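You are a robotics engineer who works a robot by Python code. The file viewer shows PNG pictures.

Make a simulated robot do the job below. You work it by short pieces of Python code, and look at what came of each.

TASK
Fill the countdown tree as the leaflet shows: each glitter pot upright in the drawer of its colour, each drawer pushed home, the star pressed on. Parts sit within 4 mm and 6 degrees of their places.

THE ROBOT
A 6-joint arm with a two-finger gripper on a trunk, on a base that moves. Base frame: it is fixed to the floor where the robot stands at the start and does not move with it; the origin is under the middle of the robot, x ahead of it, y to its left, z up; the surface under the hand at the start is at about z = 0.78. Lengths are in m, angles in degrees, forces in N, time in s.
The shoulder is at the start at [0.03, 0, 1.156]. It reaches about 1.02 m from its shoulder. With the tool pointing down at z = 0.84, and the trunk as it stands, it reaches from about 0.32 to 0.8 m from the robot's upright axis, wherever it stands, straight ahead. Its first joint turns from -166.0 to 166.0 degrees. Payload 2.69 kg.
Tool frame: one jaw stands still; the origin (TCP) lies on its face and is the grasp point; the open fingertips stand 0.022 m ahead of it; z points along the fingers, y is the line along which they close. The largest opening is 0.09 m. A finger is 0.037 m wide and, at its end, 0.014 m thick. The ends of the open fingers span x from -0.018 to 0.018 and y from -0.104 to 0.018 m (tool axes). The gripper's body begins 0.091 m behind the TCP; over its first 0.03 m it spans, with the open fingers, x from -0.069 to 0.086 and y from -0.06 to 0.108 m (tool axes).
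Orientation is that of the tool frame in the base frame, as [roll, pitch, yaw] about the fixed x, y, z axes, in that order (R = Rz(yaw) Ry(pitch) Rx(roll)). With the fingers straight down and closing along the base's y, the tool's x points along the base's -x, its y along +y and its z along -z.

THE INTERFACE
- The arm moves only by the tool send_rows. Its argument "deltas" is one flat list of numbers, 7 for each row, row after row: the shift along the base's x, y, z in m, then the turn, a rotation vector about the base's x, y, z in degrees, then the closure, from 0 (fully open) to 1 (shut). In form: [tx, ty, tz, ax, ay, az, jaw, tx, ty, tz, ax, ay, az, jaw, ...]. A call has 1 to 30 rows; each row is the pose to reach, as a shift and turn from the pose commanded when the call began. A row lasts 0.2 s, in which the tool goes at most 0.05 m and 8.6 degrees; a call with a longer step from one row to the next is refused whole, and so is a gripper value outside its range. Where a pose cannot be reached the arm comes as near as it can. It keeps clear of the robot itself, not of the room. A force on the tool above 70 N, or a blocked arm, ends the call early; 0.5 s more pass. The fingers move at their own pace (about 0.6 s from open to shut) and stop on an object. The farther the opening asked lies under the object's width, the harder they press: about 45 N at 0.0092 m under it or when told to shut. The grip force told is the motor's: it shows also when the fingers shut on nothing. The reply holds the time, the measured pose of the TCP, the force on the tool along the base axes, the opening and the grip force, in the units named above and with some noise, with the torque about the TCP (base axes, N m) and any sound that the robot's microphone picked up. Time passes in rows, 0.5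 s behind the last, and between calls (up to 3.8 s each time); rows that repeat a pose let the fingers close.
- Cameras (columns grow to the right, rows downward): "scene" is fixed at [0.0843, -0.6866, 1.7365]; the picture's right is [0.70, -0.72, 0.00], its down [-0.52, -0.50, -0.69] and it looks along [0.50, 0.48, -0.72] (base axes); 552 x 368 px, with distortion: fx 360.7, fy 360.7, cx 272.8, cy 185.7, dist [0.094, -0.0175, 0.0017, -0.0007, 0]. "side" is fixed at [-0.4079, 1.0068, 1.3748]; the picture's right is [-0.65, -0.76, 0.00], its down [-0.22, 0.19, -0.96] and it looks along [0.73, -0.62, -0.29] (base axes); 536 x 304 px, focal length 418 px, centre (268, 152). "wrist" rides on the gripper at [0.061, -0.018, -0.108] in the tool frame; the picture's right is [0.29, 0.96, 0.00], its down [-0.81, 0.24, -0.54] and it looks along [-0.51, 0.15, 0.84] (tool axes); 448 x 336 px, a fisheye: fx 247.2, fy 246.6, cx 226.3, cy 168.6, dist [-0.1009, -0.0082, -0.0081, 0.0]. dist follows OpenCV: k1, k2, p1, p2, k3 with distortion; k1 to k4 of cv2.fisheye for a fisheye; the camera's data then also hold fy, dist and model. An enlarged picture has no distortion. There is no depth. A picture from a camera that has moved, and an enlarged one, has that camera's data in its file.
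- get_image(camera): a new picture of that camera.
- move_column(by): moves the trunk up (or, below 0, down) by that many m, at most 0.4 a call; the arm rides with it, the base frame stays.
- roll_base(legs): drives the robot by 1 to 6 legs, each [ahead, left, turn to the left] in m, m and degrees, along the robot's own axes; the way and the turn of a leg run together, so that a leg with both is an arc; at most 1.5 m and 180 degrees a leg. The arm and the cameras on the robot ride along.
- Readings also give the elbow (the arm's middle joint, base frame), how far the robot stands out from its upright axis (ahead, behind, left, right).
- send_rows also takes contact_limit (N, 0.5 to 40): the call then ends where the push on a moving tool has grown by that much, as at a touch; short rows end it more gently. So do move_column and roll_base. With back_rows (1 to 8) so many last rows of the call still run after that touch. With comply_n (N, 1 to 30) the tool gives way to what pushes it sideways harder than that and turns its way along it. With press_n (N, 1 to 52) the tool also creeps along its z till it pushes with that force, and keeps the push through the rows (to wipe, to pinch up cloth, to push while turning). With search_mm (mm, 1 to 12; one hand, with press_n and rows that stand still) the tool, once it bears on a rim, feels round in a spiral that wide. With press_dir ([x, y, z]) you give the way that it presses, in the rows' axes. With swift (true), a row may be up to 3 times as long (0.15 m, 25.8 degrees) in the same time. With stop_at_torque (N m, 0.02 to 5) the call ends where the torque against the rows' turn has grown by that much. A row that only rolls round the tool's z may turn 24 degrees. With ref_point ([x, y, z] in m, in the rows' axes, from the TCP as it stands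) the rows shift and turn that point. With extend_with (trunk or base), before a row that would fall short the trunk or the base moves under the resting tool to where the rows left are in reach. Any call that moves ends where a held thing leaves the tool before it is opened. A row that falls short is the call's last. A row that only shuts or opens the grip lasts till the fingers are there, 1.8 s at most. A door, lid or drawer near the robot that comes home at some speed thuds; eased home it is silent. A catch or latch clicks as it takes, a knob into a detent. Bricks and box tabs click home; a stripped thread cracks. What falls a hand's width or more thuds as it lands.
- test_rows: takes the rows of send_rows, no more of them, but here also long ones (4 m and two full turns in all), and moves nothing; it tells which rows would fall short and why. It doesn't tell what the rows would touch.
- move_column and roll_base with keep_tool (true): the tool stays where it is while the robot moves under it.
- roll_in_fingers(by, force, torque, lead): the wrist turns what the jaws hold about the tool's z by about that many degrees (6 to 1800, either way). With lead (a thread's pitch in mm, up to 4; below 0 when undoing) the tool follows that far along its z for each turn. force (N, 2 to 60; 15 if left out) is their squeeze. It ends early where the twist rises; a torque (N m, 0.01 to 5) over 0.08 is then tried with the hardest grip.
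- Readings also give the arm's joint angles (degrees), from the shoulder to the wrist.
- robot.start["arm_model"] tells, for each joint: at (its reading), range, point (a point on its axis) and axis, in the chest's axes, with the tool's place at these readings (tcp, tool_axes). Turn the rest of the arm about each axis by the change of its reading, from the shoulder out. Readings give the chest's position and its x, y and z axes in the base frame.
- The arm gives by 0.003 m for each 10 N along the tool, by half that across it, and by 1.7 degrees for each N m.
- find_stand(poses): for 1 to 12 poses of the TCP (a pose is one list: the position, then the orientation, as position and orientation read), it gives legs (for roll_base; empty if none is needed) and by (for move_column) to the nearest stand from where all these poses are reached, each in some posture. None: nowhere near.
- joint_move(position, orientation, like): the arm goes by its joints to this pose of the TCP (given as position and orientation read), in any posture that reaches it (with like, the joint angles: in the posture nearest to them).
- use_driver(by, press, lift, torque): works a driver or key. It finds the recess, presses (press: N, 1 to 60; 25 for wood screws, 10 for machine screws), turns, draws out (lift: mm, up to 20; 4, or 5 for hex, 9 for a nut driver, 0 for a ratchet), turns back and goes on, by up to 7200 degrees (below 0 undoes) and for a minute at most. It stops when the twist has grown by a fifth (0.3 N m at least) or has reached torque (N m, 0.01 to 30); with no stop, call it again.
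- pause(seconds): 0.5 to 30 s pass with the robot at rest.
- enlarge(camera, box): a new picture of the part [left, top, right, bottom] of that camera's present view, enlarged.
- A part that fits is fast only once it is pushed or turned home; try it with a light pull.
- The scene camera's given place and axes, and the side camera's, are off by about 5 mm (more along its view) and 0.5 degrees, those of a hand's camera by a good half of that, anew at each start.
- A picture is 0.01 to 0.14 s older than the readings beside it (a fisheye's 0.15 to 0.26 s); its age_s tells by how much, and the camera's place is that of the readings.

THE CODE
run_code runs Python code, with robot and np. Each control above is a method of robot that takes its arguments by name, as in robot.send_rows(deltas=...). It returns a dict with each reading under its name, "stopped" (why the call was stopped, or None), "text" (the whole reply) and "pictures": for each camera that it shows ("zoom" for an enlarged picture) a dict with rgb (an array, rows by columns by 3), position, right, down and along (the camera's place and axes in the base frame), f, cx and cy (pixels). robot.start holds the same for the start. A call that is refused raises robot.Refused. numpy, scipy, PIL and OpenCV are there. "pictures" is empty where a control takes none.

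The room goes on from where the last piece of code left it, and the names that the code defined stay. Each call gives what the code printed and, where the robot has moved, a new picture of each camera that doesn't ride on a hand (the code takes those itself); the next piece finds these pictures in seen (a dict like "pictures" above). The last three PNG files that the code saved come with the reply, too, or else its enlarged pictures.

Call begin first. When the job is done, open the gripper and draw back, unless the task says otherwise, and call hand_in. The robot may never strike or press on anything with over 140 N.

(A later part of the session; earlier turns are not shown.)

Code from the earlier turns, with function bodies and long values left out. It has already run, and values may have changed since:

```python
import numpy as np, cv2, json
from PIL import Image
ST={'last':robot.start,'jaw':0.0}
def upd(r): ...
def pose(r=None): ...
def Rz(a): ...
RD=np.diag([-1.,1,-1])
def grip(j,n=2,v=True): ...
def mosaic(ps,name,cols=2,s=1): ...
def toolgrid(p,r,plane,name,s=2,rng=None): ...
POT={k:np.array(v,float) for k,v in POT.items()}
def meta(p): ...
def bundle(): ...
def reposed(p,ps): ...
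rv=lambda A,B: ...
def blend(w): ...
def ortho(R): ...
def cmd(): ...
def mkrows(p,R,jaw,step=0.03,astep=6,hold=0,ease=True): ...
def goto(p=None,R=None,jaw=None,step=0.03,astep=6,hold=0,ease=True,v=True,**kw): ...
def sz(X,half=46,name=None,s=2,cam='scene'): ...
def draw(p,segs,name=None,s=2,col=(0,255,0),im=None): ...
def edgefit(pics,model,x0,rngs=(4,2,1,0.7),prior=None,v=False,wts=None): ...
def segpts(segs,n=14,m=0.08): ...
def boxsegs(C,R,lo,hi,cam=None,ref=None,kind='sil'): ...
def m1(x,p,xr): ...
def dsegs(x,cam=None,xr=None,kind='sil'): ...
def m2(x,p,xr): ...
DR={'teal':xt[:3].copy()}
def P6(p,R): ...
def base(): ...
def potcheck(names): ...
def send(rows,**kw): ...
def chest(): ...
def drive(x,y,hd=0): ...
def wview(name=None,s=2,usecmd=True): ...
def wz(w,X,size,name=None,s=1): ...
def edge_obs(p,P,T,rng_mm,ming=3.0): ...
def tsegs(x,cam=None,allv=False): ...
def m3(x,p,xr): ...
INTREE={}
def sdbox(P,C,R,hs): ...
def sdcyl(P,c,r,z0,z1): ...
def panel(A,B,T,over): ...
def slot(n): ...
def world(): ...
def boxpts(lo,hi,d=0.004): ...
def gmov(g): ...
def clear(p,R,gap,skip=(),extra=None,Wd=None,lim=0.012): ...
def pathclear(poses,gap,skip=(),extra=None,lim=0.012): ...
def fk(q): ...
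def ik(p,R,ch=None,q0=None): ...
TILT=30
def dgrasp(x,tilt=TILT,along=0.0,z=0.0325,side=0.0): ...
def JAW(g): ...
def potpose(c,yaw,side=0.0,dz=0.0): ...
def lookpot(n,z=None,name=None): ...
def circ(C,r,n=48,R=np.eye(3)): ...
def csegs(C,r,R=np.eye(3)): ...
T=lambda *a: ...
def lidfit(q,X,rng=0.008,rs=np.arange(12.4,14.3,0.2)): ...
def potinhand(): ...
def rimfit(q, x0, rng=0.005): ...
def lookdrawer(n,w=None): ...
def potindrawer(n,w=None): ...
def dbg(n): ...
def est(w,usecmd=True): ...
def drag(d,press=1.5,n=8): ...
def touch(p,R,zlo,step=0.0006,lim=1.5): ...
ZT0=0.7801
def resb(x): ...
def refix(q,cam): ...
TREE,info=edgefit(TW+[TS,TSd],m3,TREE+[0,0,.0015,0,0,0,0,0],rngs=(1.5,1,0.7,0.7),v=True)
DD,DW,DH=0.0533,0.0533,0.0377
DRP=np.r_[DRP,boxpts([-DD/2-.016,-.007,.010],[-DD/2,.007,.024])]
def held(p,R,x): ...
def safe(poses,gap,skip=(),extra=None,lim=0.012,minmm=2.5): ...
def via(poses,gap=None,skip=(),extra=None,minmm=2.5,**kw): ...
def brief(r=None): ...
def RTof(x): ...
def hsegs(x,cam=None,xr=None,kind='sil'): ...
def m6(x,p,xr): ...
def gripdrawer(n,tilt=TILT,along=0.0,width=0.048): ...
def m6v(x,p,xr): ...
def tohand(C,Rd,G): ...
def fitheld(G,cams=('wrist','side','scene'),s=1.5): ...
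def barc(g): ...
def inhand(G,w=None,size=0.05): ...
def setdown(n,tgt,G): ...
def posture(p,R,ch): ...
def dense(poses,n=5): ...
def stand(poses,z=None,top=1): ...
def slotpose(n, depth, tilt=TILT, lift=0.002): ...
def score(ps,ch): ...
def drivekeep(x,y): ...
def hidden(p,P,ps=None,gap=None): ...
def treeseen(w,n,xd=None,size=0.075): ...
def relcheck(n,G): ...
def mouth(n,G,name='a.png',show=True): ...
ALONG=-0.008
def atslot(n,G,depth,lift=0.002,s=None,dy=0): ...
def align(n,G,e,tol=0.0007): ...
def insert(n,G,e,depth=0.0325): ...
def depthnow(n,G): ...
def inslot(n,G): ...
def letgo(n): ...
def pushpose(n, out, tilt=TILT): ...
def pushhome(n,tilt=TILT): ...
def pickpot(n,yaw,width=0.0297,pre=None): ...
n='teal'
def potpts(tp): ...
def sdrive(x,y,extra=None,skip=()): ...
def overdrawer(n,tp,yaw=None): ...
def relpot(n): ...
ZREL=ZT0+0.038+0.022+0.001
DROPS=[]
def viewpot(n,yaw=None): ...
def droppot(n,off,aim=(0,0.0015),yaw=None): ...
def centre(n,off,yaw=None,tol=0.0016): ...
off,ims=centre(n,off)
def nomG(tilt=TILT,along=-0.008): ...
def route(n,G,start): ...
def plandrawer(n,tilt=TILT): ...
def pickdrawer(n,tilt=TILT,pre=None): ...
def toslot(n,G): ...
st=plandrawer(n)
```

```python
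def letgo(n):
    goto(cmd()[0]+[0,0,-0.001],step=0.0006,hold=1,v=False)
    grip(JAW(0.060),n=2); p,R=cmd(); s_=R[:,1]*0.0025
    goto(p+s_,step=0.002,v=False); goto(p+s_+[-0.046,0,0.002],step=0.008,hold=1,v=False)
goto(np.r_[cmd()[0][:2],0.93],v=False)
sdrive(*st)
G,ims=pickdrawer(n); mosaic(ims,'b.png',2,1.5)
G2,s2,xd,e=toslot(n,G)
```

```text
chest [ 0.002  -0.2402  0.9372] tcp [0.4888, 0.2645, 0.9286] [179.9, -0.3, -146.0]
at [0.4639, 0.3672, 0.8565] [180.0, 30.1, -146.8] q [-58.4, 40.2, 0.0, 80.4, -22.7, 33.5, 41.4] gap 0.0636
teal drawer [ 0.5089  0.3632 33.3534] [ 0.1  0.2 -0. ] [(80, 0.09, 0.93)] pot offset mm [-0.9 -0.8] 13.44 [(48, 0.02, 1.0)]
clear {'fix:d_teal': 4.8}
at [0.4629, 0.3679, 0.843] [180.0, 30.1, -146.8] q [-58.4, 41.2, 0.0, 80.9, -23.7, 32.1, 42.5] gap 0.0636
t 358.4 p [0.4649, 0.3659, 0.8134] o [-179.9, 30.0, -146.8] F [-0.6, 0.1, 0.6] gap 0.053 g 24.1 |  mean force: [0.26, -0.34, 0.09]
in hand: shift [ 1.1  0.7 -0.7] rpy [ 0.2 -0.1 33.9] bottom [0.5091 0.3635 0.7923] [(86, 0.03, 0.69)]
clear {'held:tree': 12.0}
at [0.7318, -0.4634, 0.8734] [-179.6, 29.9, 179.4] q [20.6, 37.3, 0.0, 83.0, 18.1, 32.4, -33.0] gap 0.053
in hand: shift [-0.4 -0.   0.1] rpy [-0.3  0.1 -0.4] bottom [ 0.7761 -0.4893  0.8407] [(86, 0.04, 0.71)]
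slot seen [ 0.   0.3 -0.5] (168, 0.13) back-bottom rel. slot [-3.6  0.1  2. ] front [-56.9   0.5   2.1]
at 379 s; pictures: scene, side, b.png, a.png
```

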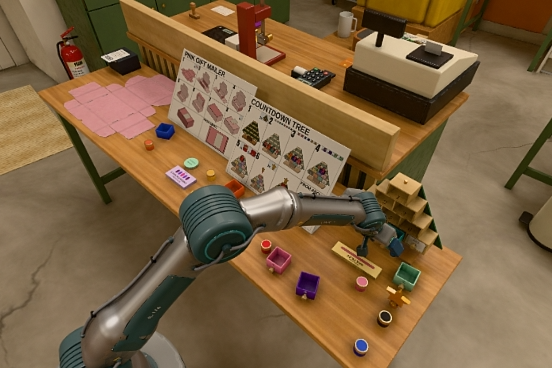

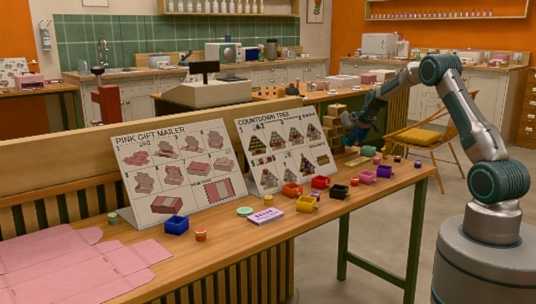

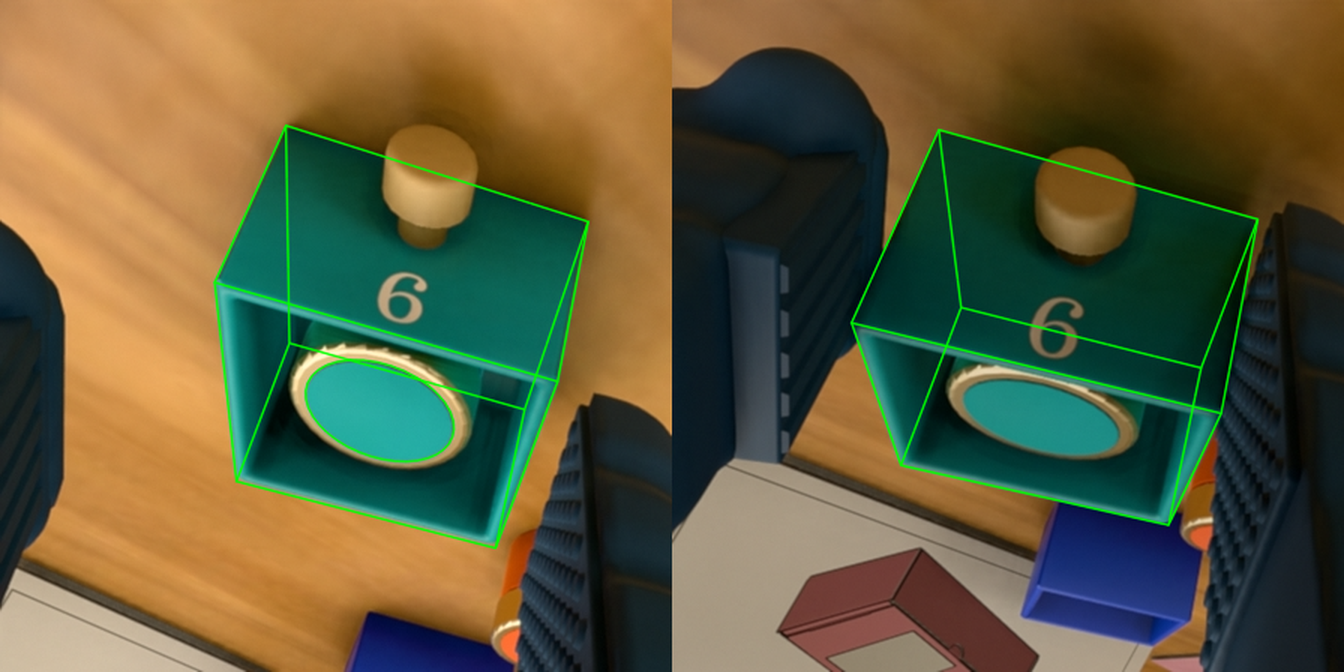

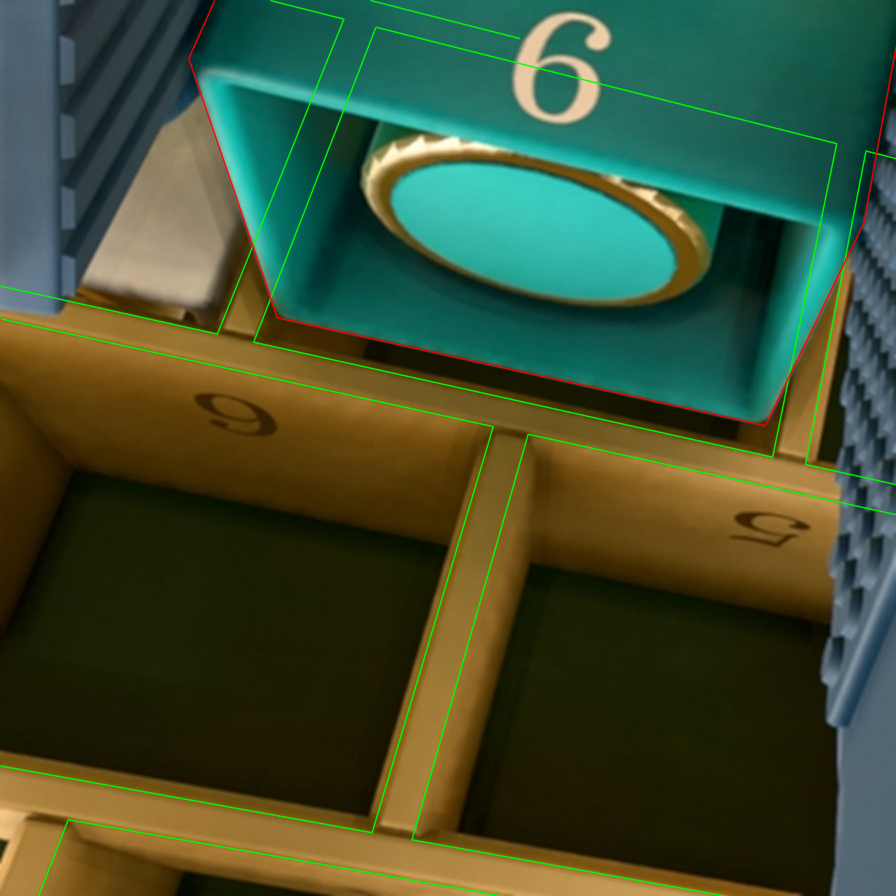

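```python
def insert(n,G,e,depth=0.0325):
    Rt=Rz(TREE[3]); p,R=cmd(); x0=pose()[0][0]; goal=p+np.array([0,-e[1],0.002-e[2]])*0.5+Rt@[depth-e[0],0,0]
    F0=np.array(ST['last'].get('mean force',[0,0,-0.5]))
    first=goal-Rt@[depth-0.005,0,0]
    r=goto(first,R,step=0.0008,ease=False,contact_limit=2.2,v=False)
    if r['stopped']: print('stopped at the mouth'); return False
    for it in range(5):
        r=goto(goal,R,step=0.0016,hold=2,contact_limit=3.0,v=False); b=depthnow(n,G)
        if not r['stopped'] or b[0]>depth-0.0012: brief(r); return True
        r=upd(robot.pause(seconds=0.5)); F=np.array(r['mean force'])-F0; print('force',F.round(2))
        if F[0]<-1.5: return False
        d=np.array([0,F[1],F[2]]); d=d/np.linalg.norm(d)*0.0012 if np.linalg.norm(d)>0.5 else d*0
        goal=np.r_[goal[0],(cmd()[0]+d)[1:]]
    return False
def finish(n,tilt=TILT):
    letgo(n)
    w=wview(); q0=wz(w,slot(n)+[-0.02,0,0.02],0.05)
    q1,q2=pushhome(n,tilt); INTREE[n]=1
    goto(cmd()[0]+[-0.03,0.03,0.01],step=0.008,v=False); goto(jaw=JAW(0.06),hold=2,v=False)
    w=wview(); q=wz(w,slot(n)+[0,0,0.02],0.05); xd=np.r_[slot(n)+[DD/2+0.002,0,0],0,0,0]
    im=draw(q,tsegs(TREE),s=1); mosaic([q0,im],'a.png',2,1.7)
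ok=insert(n,G,e); print(ok)
if ok: finish(n)
```

```text
back-bottom by reading [33.2  0.6  1.7]
t 386.5 p [0.7775, -0.4622, 0.8739] o [-179.6, 29.9, 179.4] F [-1.0, 0.3, 0.6] gap 0.053 g 24.3 |  mean force: [-0.22, 0.23, -1.01]
True
t 388.2 p [0.7768, -0.4629, 0.8725] o [-179.8, 29.9, 179.4] F [-1.1, -0.2, -0.3] gap 0.0602 g 0.1 |  mean force: [-0.38, 0.11, 0.12]
t 398.0 p [0.7625, -0.4956, 0.8668] o [179.6, 30.2, 179.7] F [-1.2, 0.2, 0.4] gap 0.0126 g 0.0 | 
t 401.8 p [0.7666, -0.494, 0.8664] o [179.6, 30.2, 179.7] F [-1.4, -0.1, 0.1] gap 0.0126 g 0.1 | stopped in row 16: the force on the tool changed by as much as was ask
past nominal home by mm [0.1 0.7 0.4] [-1.18, 0.75, -0.47]
at 406 s; pictures: scene, side, a.png
```

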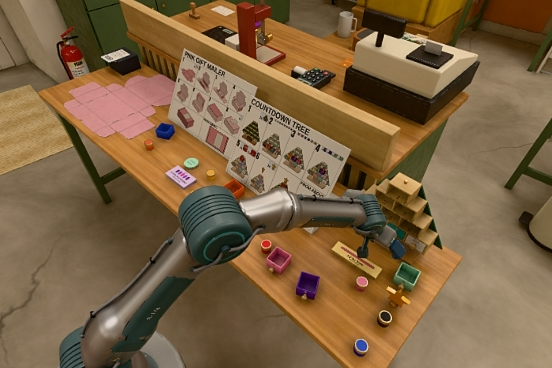

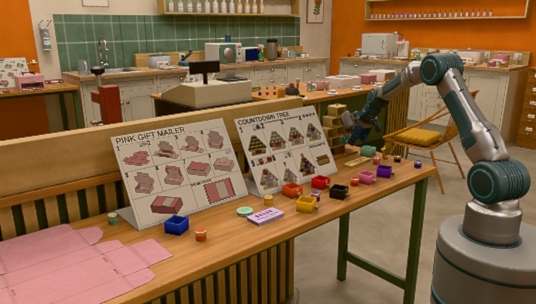

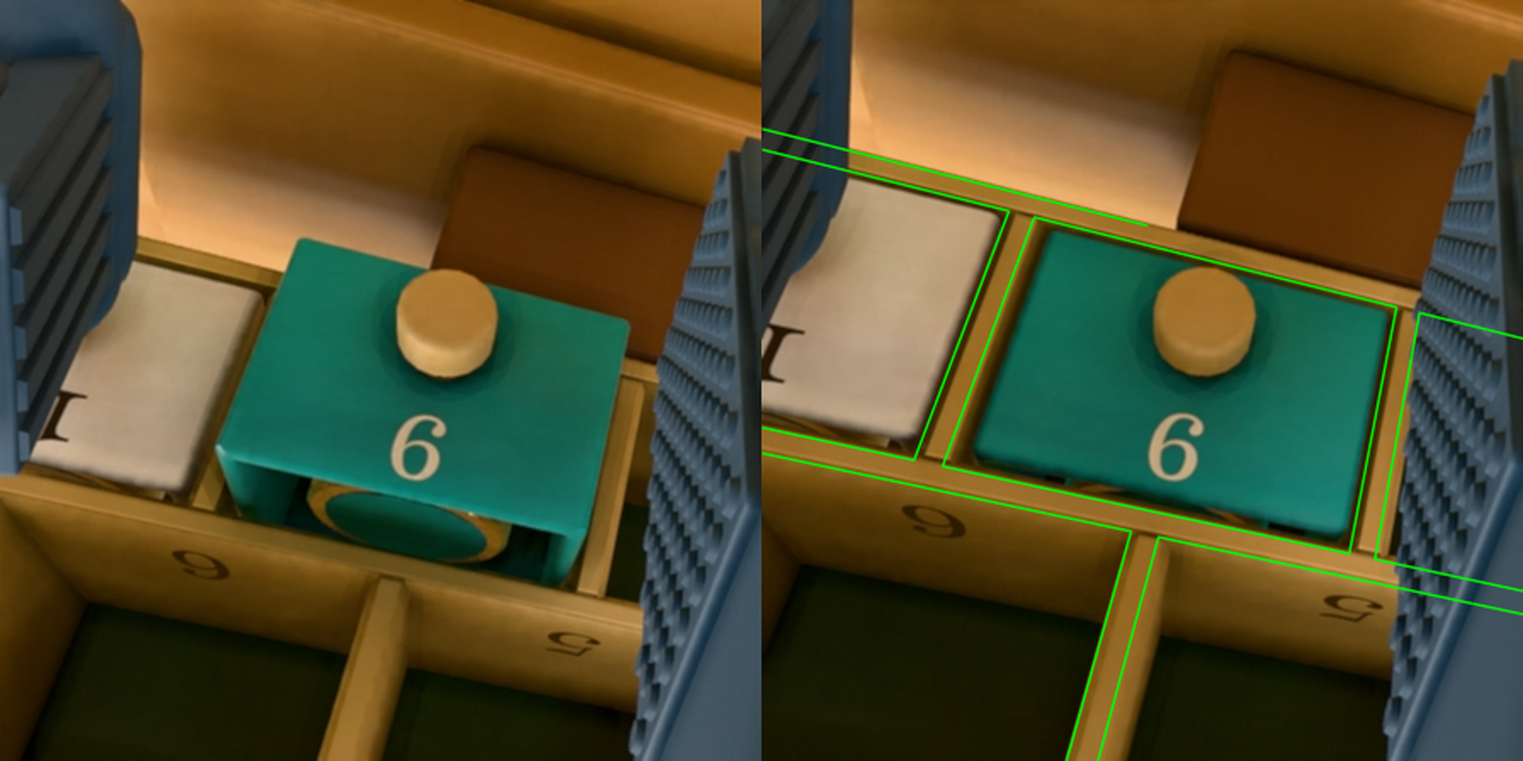

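```python
def leave():
    p,R=cmd(); z=max(p[2]+0.03,0.95)
    via([(np.r_[p[0]-0.03,p[1],p[2]+0.02],R),(np.r_[0.56,min(p[1],-0.40),min(z,0.97)],RD)],astep=7)
def potplan(n,yaws=(-30,0,30,60,90)):
    for yw in yaws: print(yw,clear(*potpose(POT[n],yw,0.003),0.046,skip=['table','p_'+n],lim=0.015))
n='orange'; leave(); potplan(n)
sdrive(0.03,0.02)
tp,ims=pickpot(n,0,width=0.0285); 
goto(np.r_[cmd()[0][:2],0.885],step=0.015,v=False)
tp,x1,off,im=overdrawer(n,tp); mosaic(ims+[im],'a.png',3,1.2)
```

```text
at [0.559, -0.4659, 0.9513] [-179.7, 0.0, -179.9] q [22.8, 25.1, 0.0, 85.9, -0.3, 68.8, -22.8] gap 0.0597
-30 {}
0 {}
30 {}
60 {}
90 {'mov:d_blue': 13.5}
chest [0.0317 0.0216 0.9377] tcp [0.5884, -0.203, 0.9506] [-179.7, 0.1, 179.9]
at [0.5511, 0.4716, 0.8605] [-179.6, -0.2, 179.9] q [-42.7, 42.6, 0.0, 70.2, -0.2, 67.3, 42.6] gap 0.0455
lid [-0.4  0.   0. ] 13.51 [(48, 0.02, 1.0)]
before closing [ -0.3 -19.4   0.8] 13.39
t 425.1 p [0.552, 0.4691, 0.8111] o [179.8, -0.3, 179.9] F [0.1, -1.0, 0.3] gap 0.0316 g 11.4 |  mean force: [-0.21, 0.08, -0.23]
pot in tool [ -0.1 -15.7   2.5] 13.54 [(48, 0.03, 1.0)]
at [0.6196, 0.0415, 0.8843] [-180.0, -0.2, 178.6] q [-2.1, 26.4, 0.0, 94.4, 0.0, 59.2, 3.4] gap 0.0316
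at [0.6175, 0.0425, 0.8629] [-180.0, -0.2, 178.6] q [-2.1, 27.6, 0.0, 96.1, 0.0, 56.4, 3.4] gap 0.0316
pot in tool [ -0.1 -15.6   2.5] 13.54 drawer d [ 0.1  0.2 -0. ] [(44, 0.06, 0.49)] pot over drawer [-0.3  1. ]
at 435 s; pictures: scene, side, a.png
```

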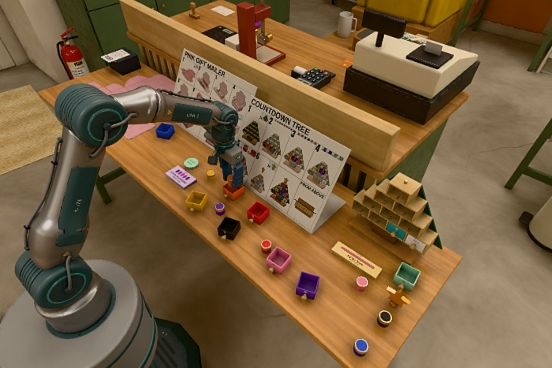

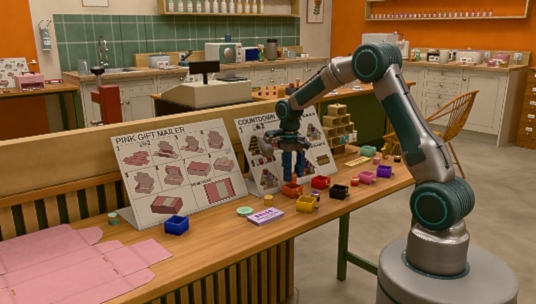

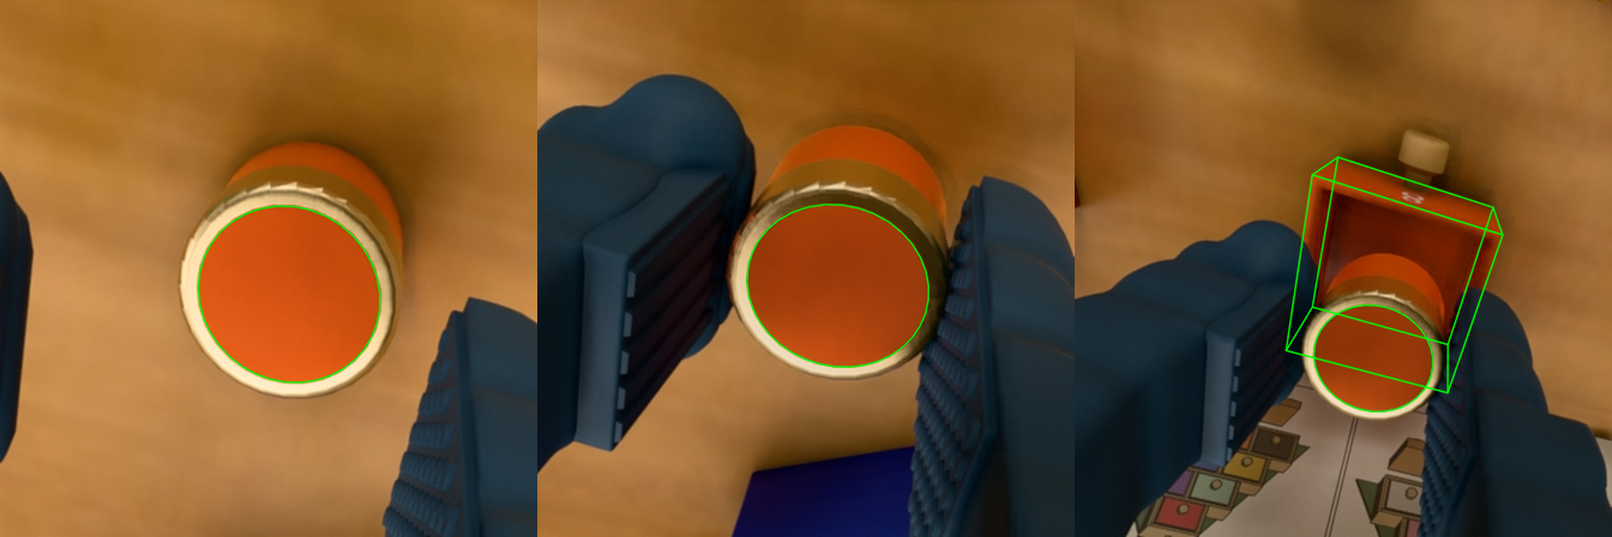

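```python
off,ims=droppot(n,off,aim=(0,0.003))
off,ims2=centre(n,off); mosaic(ims+ims2,'a.png',3,1.2)
st=plandrawer(n)
```

```text
pot in tool [ -0.1 -15.6   2.5] 13.54 drawer d [-0.2  0.3  0. ] [(42, 0.05, 0.45)] pot over drawer [0.4 3.3]
pot in tool [ -0.1 -15.6   2.5] 13.52 drawer d [-0.3 -0.8 -0.2] [(41, 0.04, 0.46)] pot over drawer [-0.4  2.7]
t 439.8 p [0.6191, 0.0431, 0.8413] o [179.7, 0.1, 178.7] F [-0.1, 0.5, -0.8] gap 0.037 g 0.0 |  mean force: [0.01, -0.29, 0.21]
at [0.6491, 0.0428, 0.8843] [179.7, 0.0, 178.2] q [-2.1, 30.1, 0.0, 88.4, 0.3, 61.3, 3.6] gap 0.0607
orange drawer [ 0.6179  0.0282 -0.7726] [0.8 3.9 1.2] [(63, 0.14, 0.6)] pot offset mm [0.3 2.4] 13.5 [(48, 0.03, 1.0)]
moved in the fall [ 0.7 -0.3]
at [0.6178, 0.0247, 0.8646] [179.9, 0.2, 179.1] q [-0.4, 27.2, 0.0, 96.6, 0.0, 55.8, 1.1] gap 0.0074
t 449.5 p [0.6178, 0.0254, 0.8365] o [179.9, 0.2, 179.1] F [-0.2, 0.2, 0.5] gap 0.0074 g 0.0 | stopped in row 16: the force on the tool changed by as much as was ask
note: read-cmd [ 0.8  0.5 -0.9]
t 451.6 p [0.6182, 0.0234, 0.8356] o [179.9, 0.2, 179.1] F [-0.4, 0.5, 1.7] gap 0.0074 g 0.1 | 
at [0.6485, 0.0485, 0.8836] [179.8, -0.1, 179.6] q [-2.5, 30.2, 0.0, 88.2, 0.2, 61.5, 2.8] gap 0.0596
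orange drawer [ 0.618   0.0315 -0.9299] [ 0.   3.3 -0.2] [(54, 0.37, 0.48)] pot offset mm [ 0.5 -2.1] 13.52 [(48, 0.03, 1.0)]
at [0.616, 0.0208, 0.8659] [-179.8, -0.1, 179.1] q [0.0, 27.4, 0.0, 96.2, -0.1, 56.3, 0.9] gap 0.0069
t 463.8 p [0.6181, 0.0216, 0.8355] o [-179.8, -0.1, 179.1] F [0.8, -0.9, 0.8] gap 0.0069 g 0.0 | stopped in row 15: the force on the tool changed by as much as was ask
note: read-cmd [ 0.5 -1.2  1.2]
t 466.0 p [0.6181, 0.0226, 0.8367] o [-179.8, -0.1, 179.1] F [0.2, -0.4, 1.2] gap 0.0069 g 0.0 | 
at [0.648, 0.0511, 0.8836] [179.8, 0.0, 178.9] q [-2.9, 30.2, 0.0, 88.3, 0.2, 61.3, 3.6] gap 0.0601
orange drawer [ 0.6167  0.0312 -1.0976] [-1.3 -0.3 -0.2] [(55, 0.13, 0.5)] pot offset mm [ 0.1 -0.5] 13.51 [(48, 0.04, 1.0)]
grasp clear {} route {'held:tree': 12.0} end {'fix:tree': 3.4, 'mov:k_teal': 5.4, 'mov:tree': 5.2, 'body:leaflet': 5.5} push {}
here 4.2 best [[0.04, -0.2, 25.1, 70.0, 109.0, 25.0], [0.0, -0.2, 25.3, 60.0, 102.0, 26.0]]
at 471 s; pictures: scene, side, a.png
```

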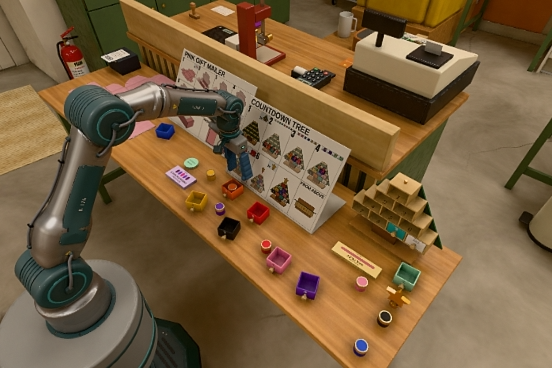

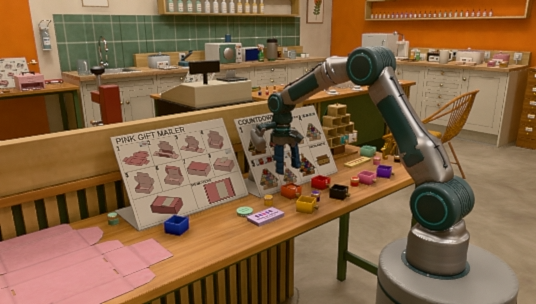

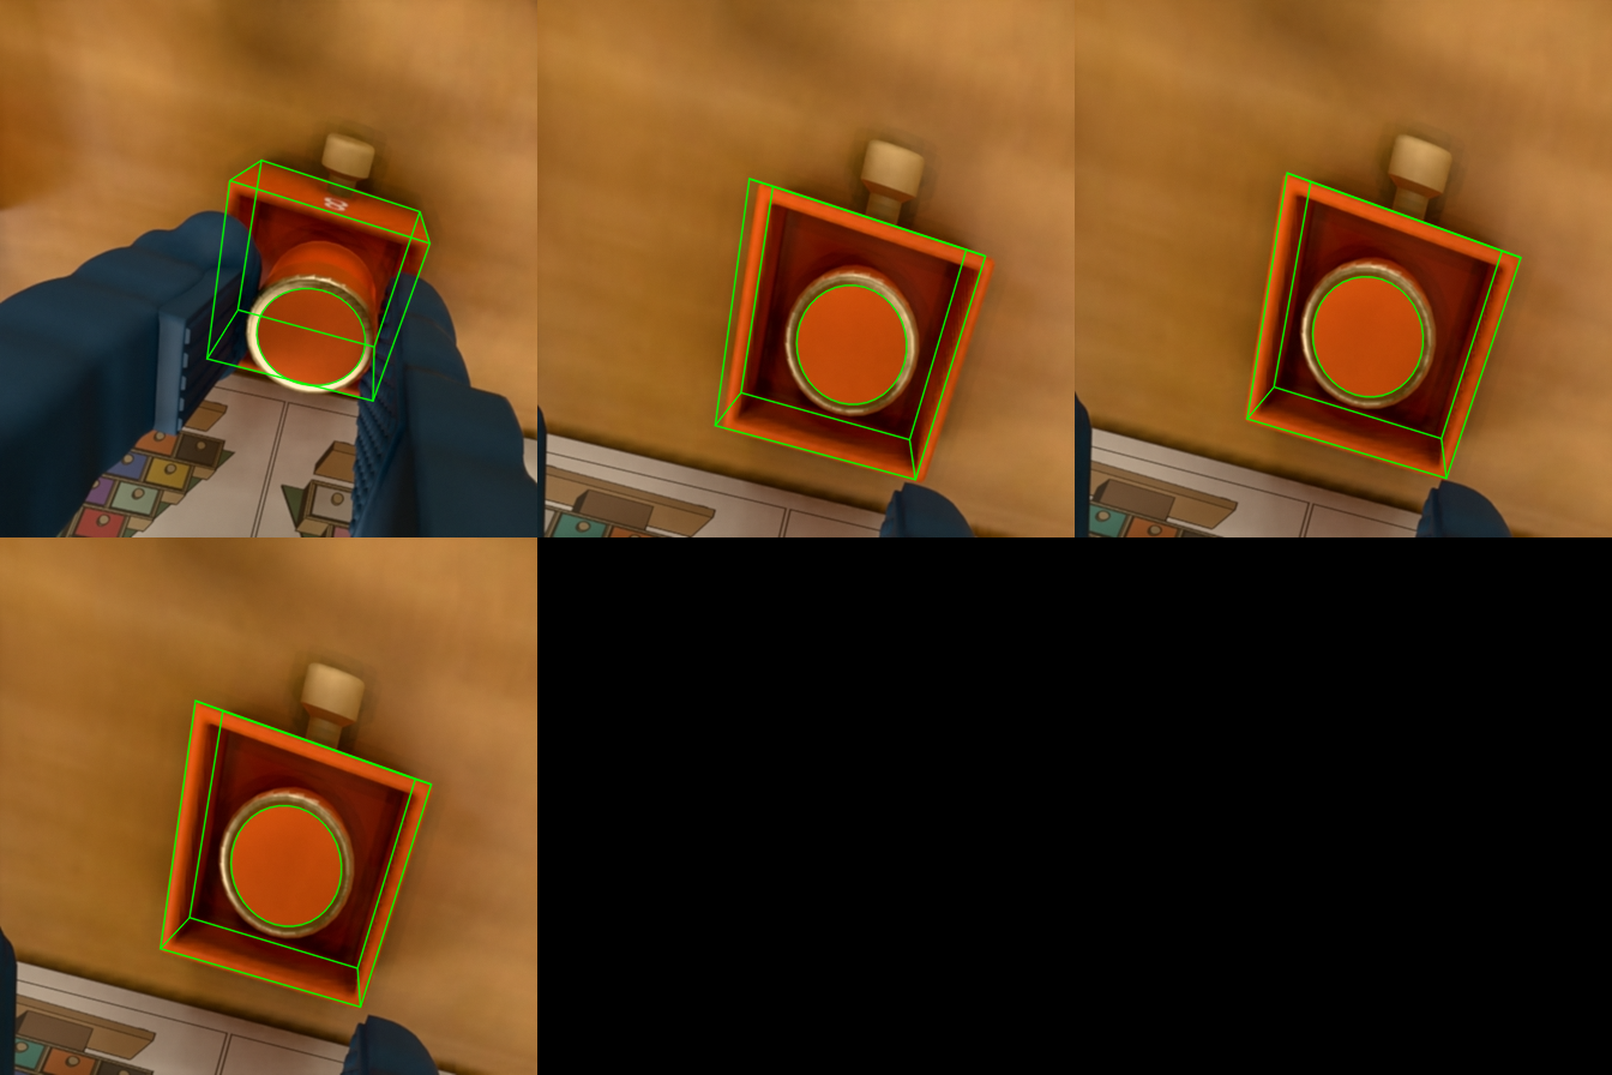

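```python
rimfit.__defaults__=(0.009,)
goto(np.r_[0.58,cmd()[0][1],0.93],v=False)
sdrive(0.02,-0.22)
G,ims=pickdrawer(n); mosaic(ims,'b.png',2,1.5)
G2,s2,xd,e=toslot(n,G)
sz(cmd()[0]+[0,0.05,0.08],60,'c.png',cam='side');
```

```text
chest [ 0.0187 -0.2191  0.937 ] tcp [0.5679, -0.1934, 0.9309] [179.8, 0.0, 178.8]
at [0.5815, 0.0611, 0.8564] [180.0, 29.7, 178.8] q [-34.6, 23.9, 0.0, 109.0, -38.8, 27.3, 67.2] gap 0.0642
orange drawer [ 0.6174  0.0297 -1.2061] [ 0.8 -1.5 -0.1] [(82, 0.09, 0.98)] pot offset mm [ 0.5 -0.9] 13.55 [(48, 0.02, 1.0)]
clear {'fix:d_orange': 4.8}
at [0.5838, 0.0605, 0.8422] [-179.9, 30.5, 178.9] q [-34.6, 25.3, 0.0, 109.9, -43.2, 25.4, 71.7] gap 0.0642
t 486.4 p [0.5848, 0.0569, 0.8112] o [179.8, 29.7, 178.7] F [-0.8, -0.4, 0.1] gap 0.0531 g 23.2 |  mean force: [0.01, -0.18, 0.16]
in hand: shift [0.  0.9 2.1] rpy [ 0.4 -0.2 -0.3] bottom [0.6184 0.0309 0.7931] [(87, 0.05, 0.72)]
clear {'held:tree': 12.0}
at [0.7333, -0.4012, 0.8724] [-179.9, 29.6, 179.1] q [17.0, 33.7, 0.0, 89.3, 16.3, 29.1, -28.8] gap 0.0531
in hand: shift [-0.8 -0.4 -1.3] rpy [-0.3  2.1 -0.5] bottom [ 0.776  -0.4282  0.8404] [(87, 0.03, 0.72)]
slot seen [ 0.  -0.1 -0.7] (173, 0.08) back-bottom rel. slot [-3.9  0.4  0.9] front [-57.2   0.8   2.9]
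at 503 s; pictures: scene, side, b.png, a.png, c.png
```

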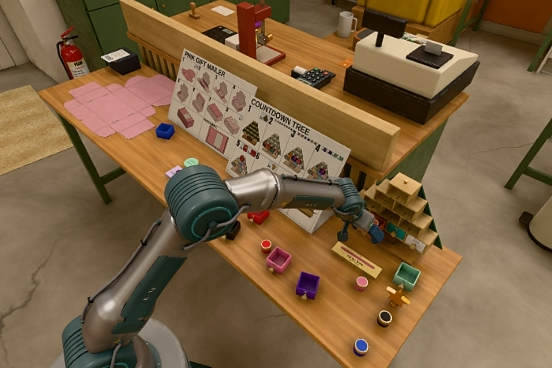

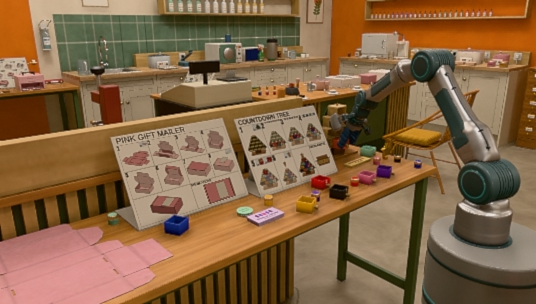

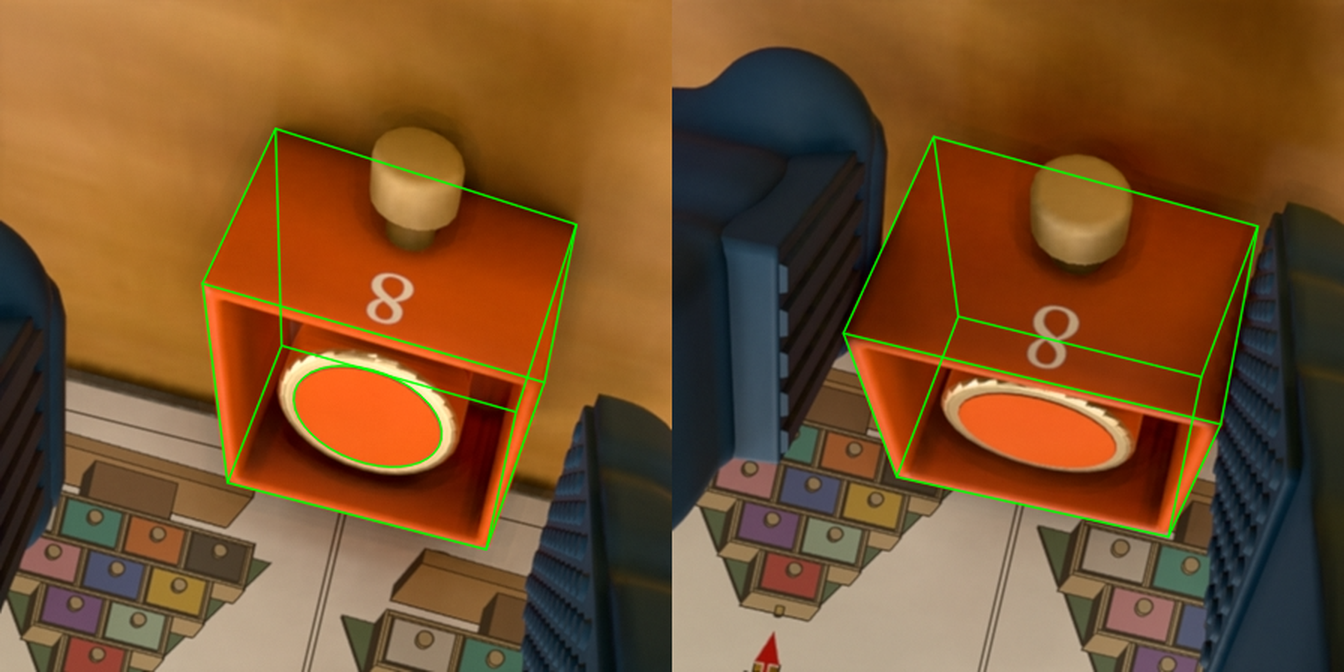

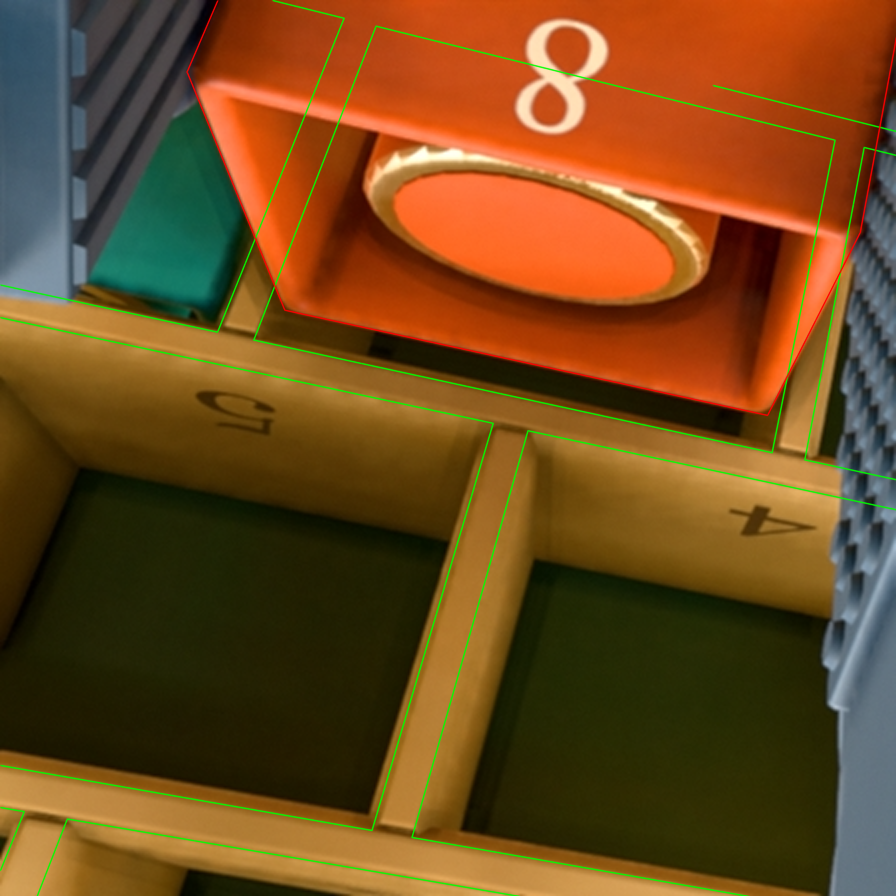

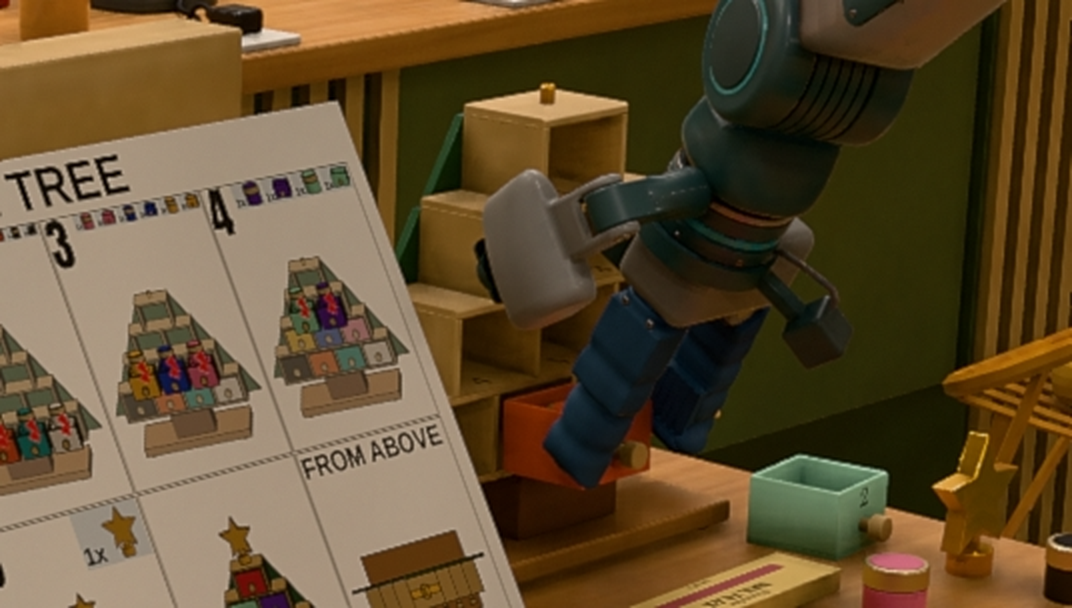

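```python
def settle(n,G,s2,xd,e):
    for it in range(3):
        bad=np.abs(xd[3:]-[0,0,TREE[3]]).max()>0.9
        d=np.array([0,-e[1],0.002-e[2]])
        if not bad and np.abs(d).max()<0.0009: break
        assert np.abs(d).max()<0.005 and np.abs(xd[3:]).max()<7
        p,R=cmd(); B=p+R@(G[0]+G[1]@[DD/2,0,0])
        dR=Rz(TREE[3])@RTof(xd).T if bad else np.eye(3)
        goto(B+d*0.85+dR@(p-B),dR@R,step=0.001,astep=0.7,hold=2,v=False); G,s2,xd,e=mouth(n,G)
    return G,e
G,e=settle(n,G2,s2,xd,e)
upd(robot.pause(seconds=2)); G,s2,xd,e=mouth(n,G)
```

```text
in hand: shift [ 0.  0. -0.] rpy [-0.1  0.1 -0.3] bottom [ 0.7758 -0.4292  0.8403] [(87, 0.03, 0.72)]
slot seen [ 0.  -0.5  0.2] (172, 0.14) back-bottom rel. slot [-4.  -0.1  0.9] front [-57.3   0.1   1. ]
in hand: shift [-0. -0. -0.] rpy [-0.1  0.1 -0.3] bottom [ 0.7759 -0.4291  0.8406] [(87, 0.03, 0.72)]
slot seen [ 0.  -0.4  0.5] (170, 0.12) back-bottom rel. slot [-3.9 -0.1  1. ] front [-57.2   0.1   1.1]
in hand: shift [ 0. -0. -0.] rpy [-0.2  0.2 -0.3] bottom [ 0.7757 -0.4281  0.8416] [(87, 0.04, 0.72)]
slot seen [ 0.  -0.5  0.1] (195, 0.09) back-bottom rel. slot [-4.2  0.9  2.3] front [-57.5   1.1   2.4]
in hand: shift [ 0. -0. -0.] rpy [-0.2  0.2 -0.3] bottom [ 0.7757 -0.4281  0.8416] [(87, 0.04, 0.72)]
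slot seen [ 0.  -0.4  0.1] (192, 0.08) back-bottom rel. slot [-4.2  0.8  2.3] front [-57.5   1.    2.5]
at 508 s; pictures: scene, side, a.png
```

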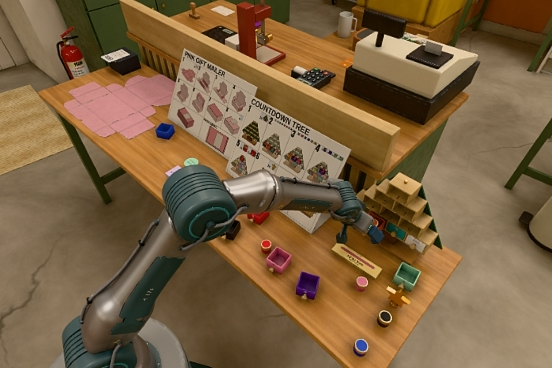

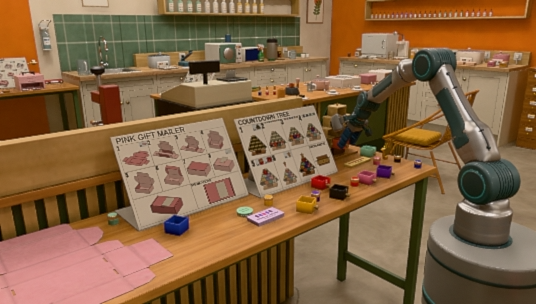

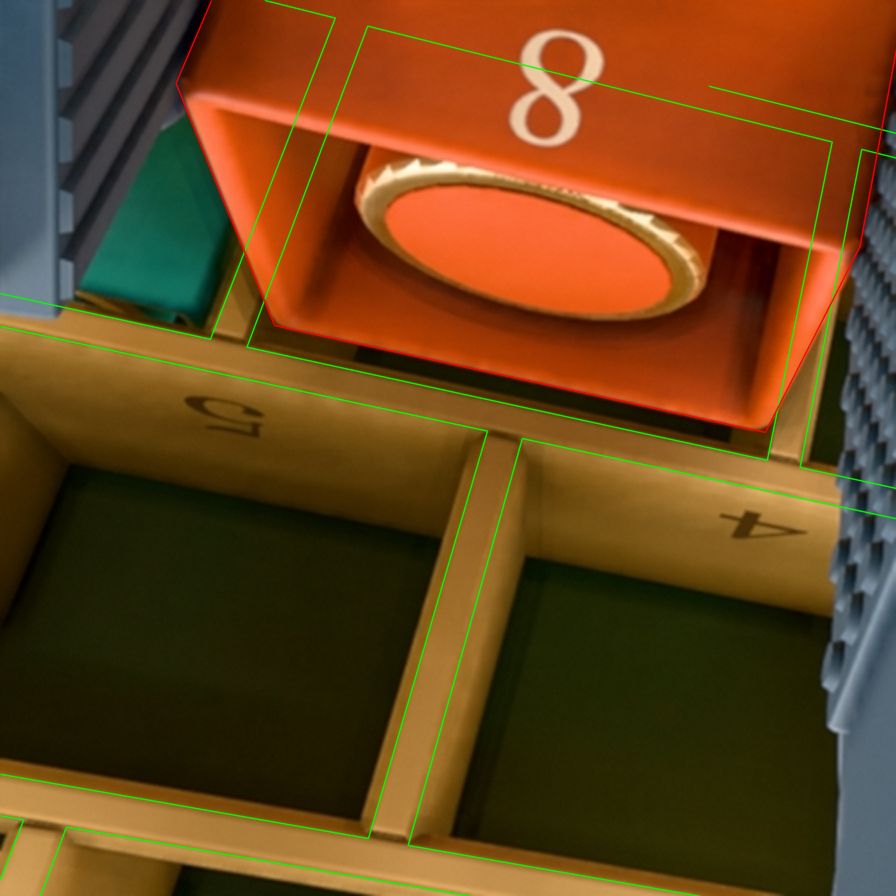

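```python
print(clear(*atslot(n,G,0.033),0.06))
ok=insert(n,G,e); print(ok)
ovo=sz(cmd()[0]+[0,0.05,0.08],60,cam='side'); ovs=sz(cmd()[0]+[0,0.08,0.12],60); ovp=pose()
mosaic([ovo,ovs],'b.png',2,1.5)
if ok: finish(n)
```

```text
{'fix:tree': 2.9, 'mov:k_teal': 4.6, 'mov:tree': 5.4, 'body:leaflet': 5.8}
back-bottom by reading [32.4 -1.7  2.5]
t 515.2 p [0.7779, -0.4036, 0.8728] o [179.7, 31.4, 179.2] F [-1.0, 1.2, -1.5] gap 0.0531 g 22.7 |  mean force: [-0.96, 1.32, -1.13]
True
t 517.1 p [0.778, -0.4025, 0.8716] o [179.9, 31.4, 179.3] F [0.0, 0.9, 1.2] gap 0.0598 g 0.2 |  mean force: [-0.21, 1.59, 0.27]
t 526.4 p [0.7628, -0.4324, 0.8655] o [-180.0, 30.3, 179.7] F [-0.9, 0.1, -0.7] gap 0.0126 g 0.1 | 
t 529.5 p [0.7678, -0.4336, 0.8656] o [-179.9, 30.3, 179.8] F [-2.1, 0.3, 0.2] gap 0.0126 g 0.0 | stopped in row 13: the force on the tool changed by as much as was ask
past nominal home by mm [ 1.  -0.  -0.6] [-1.1, 0.45, 0.13]
at 533 s; pictures: scene, side, b.png, a.png
```

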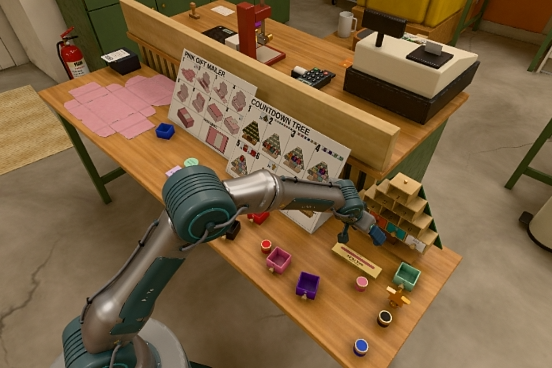

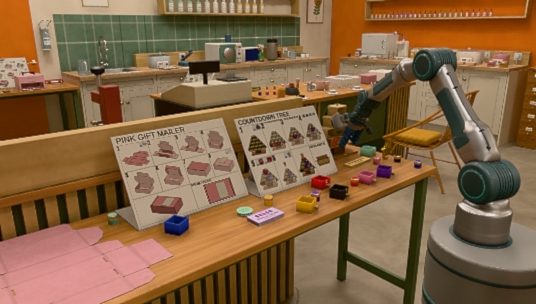

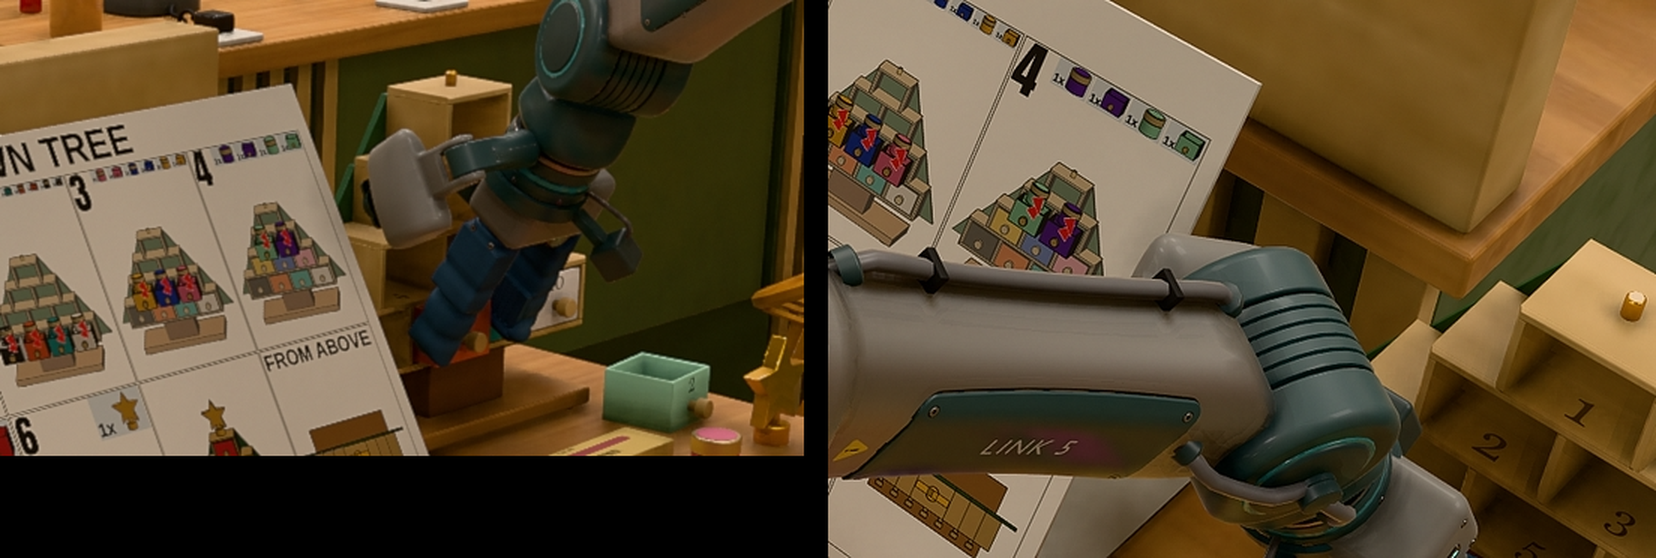

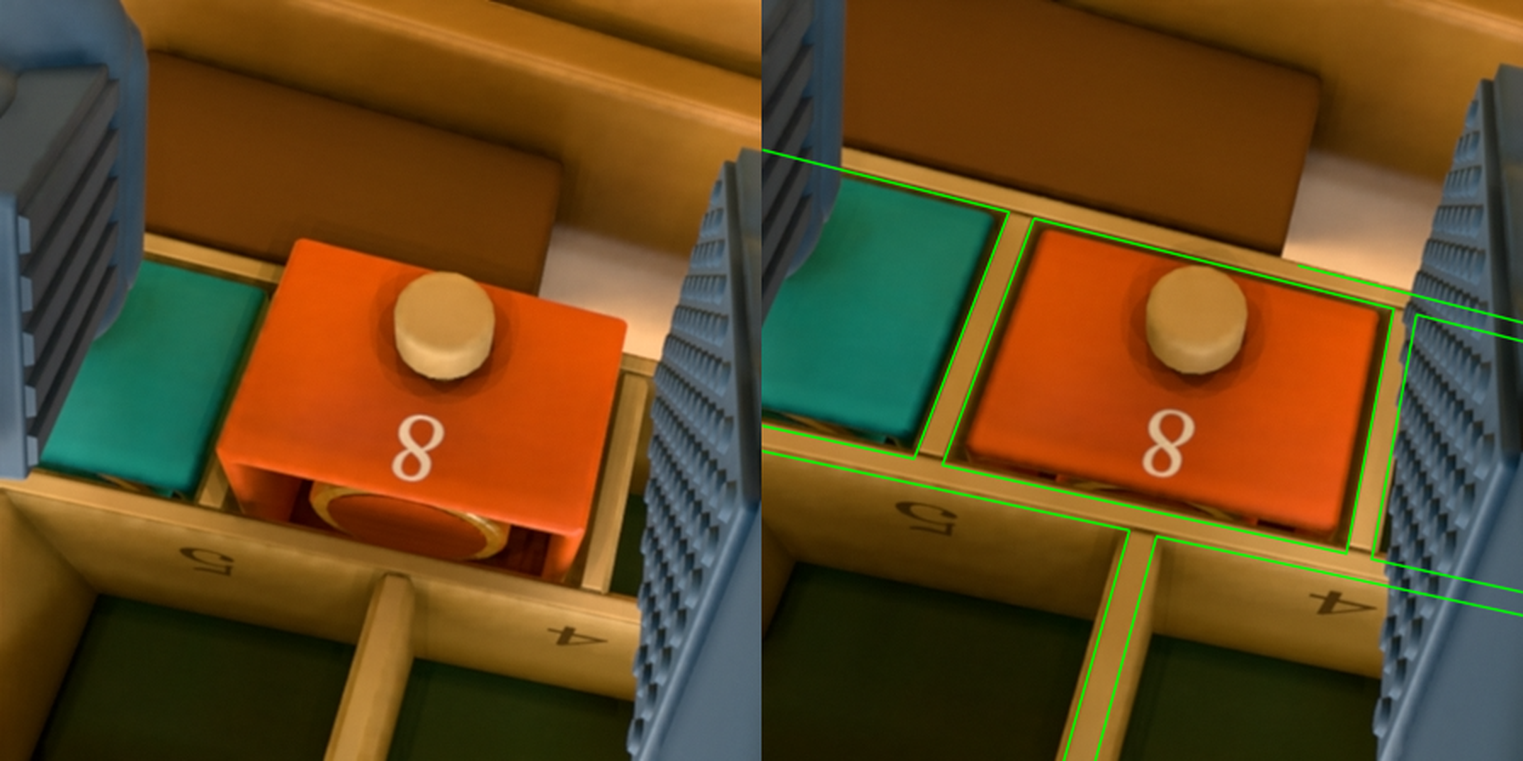

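```python
leave()
goto([0.55,-0.42,1.0],Rz(34)@RD,hold=2,v=False); r=ST['last']
p=sz(pose()[0]+[0,0,0.10],50,cam='side')
toolgrid(p,r,'x','a.png',2.5,(np.arange(-.10,.101,.01),np.arange(-.20,-.06,.01),0.085))
P_,R_=pose(); im=np.array(Image.open('a.png')); T=lambda x,z:P_+R_@np.array([x,0.085,z])
draw(p,[(T(-.069,-.18),T(-.069,-.091)),(T(-.069,-.091),T(0,-.091)),(T(0,-.091),T(0,-.18))],'a.png',s=2.5,im=im)
for tl in (30,34,37,40):
    G_=nomG(tl); print(tl,clear(*atslot('black',G_,0.033),0.06),clear(*pushpose('black',-0.002,tl),0.012))
```

```text
at [0.5587, -0.4052, 0.9506] [-180.0, -0.2, -179.9] q [19.5, 21.1, 0.0, 92.2, 0.0, 66.7, -20.0] gap 0.0596
30 {'fix:tree': 3.4, 'mov:k_orange': 5.4, 'mov:tree': 5.0, 'body:leaflet': -2.9} {'body:leaflet': -1.6}
34 {'fix:tree': 2.7, 'mov:k_orange': 5.6, 'mov:tree': 5.0, 'body:leaflet': 0.2} {'body:leaflet': 5.5}
37 {'fix:tree': 2.3, 'mov:k_orange': 5.9, 'mov:tree': 5.1, 'body:leaflet': 5.6} {'body:leaflet': 10.6}
40 {'fix:tree': 1.9, 'mov:k_orange': 6.2, 'mov:tree': 5.3, 'body:leaflet': 10.8} {}
at 539 s; pictures: scene, side, a.png
```

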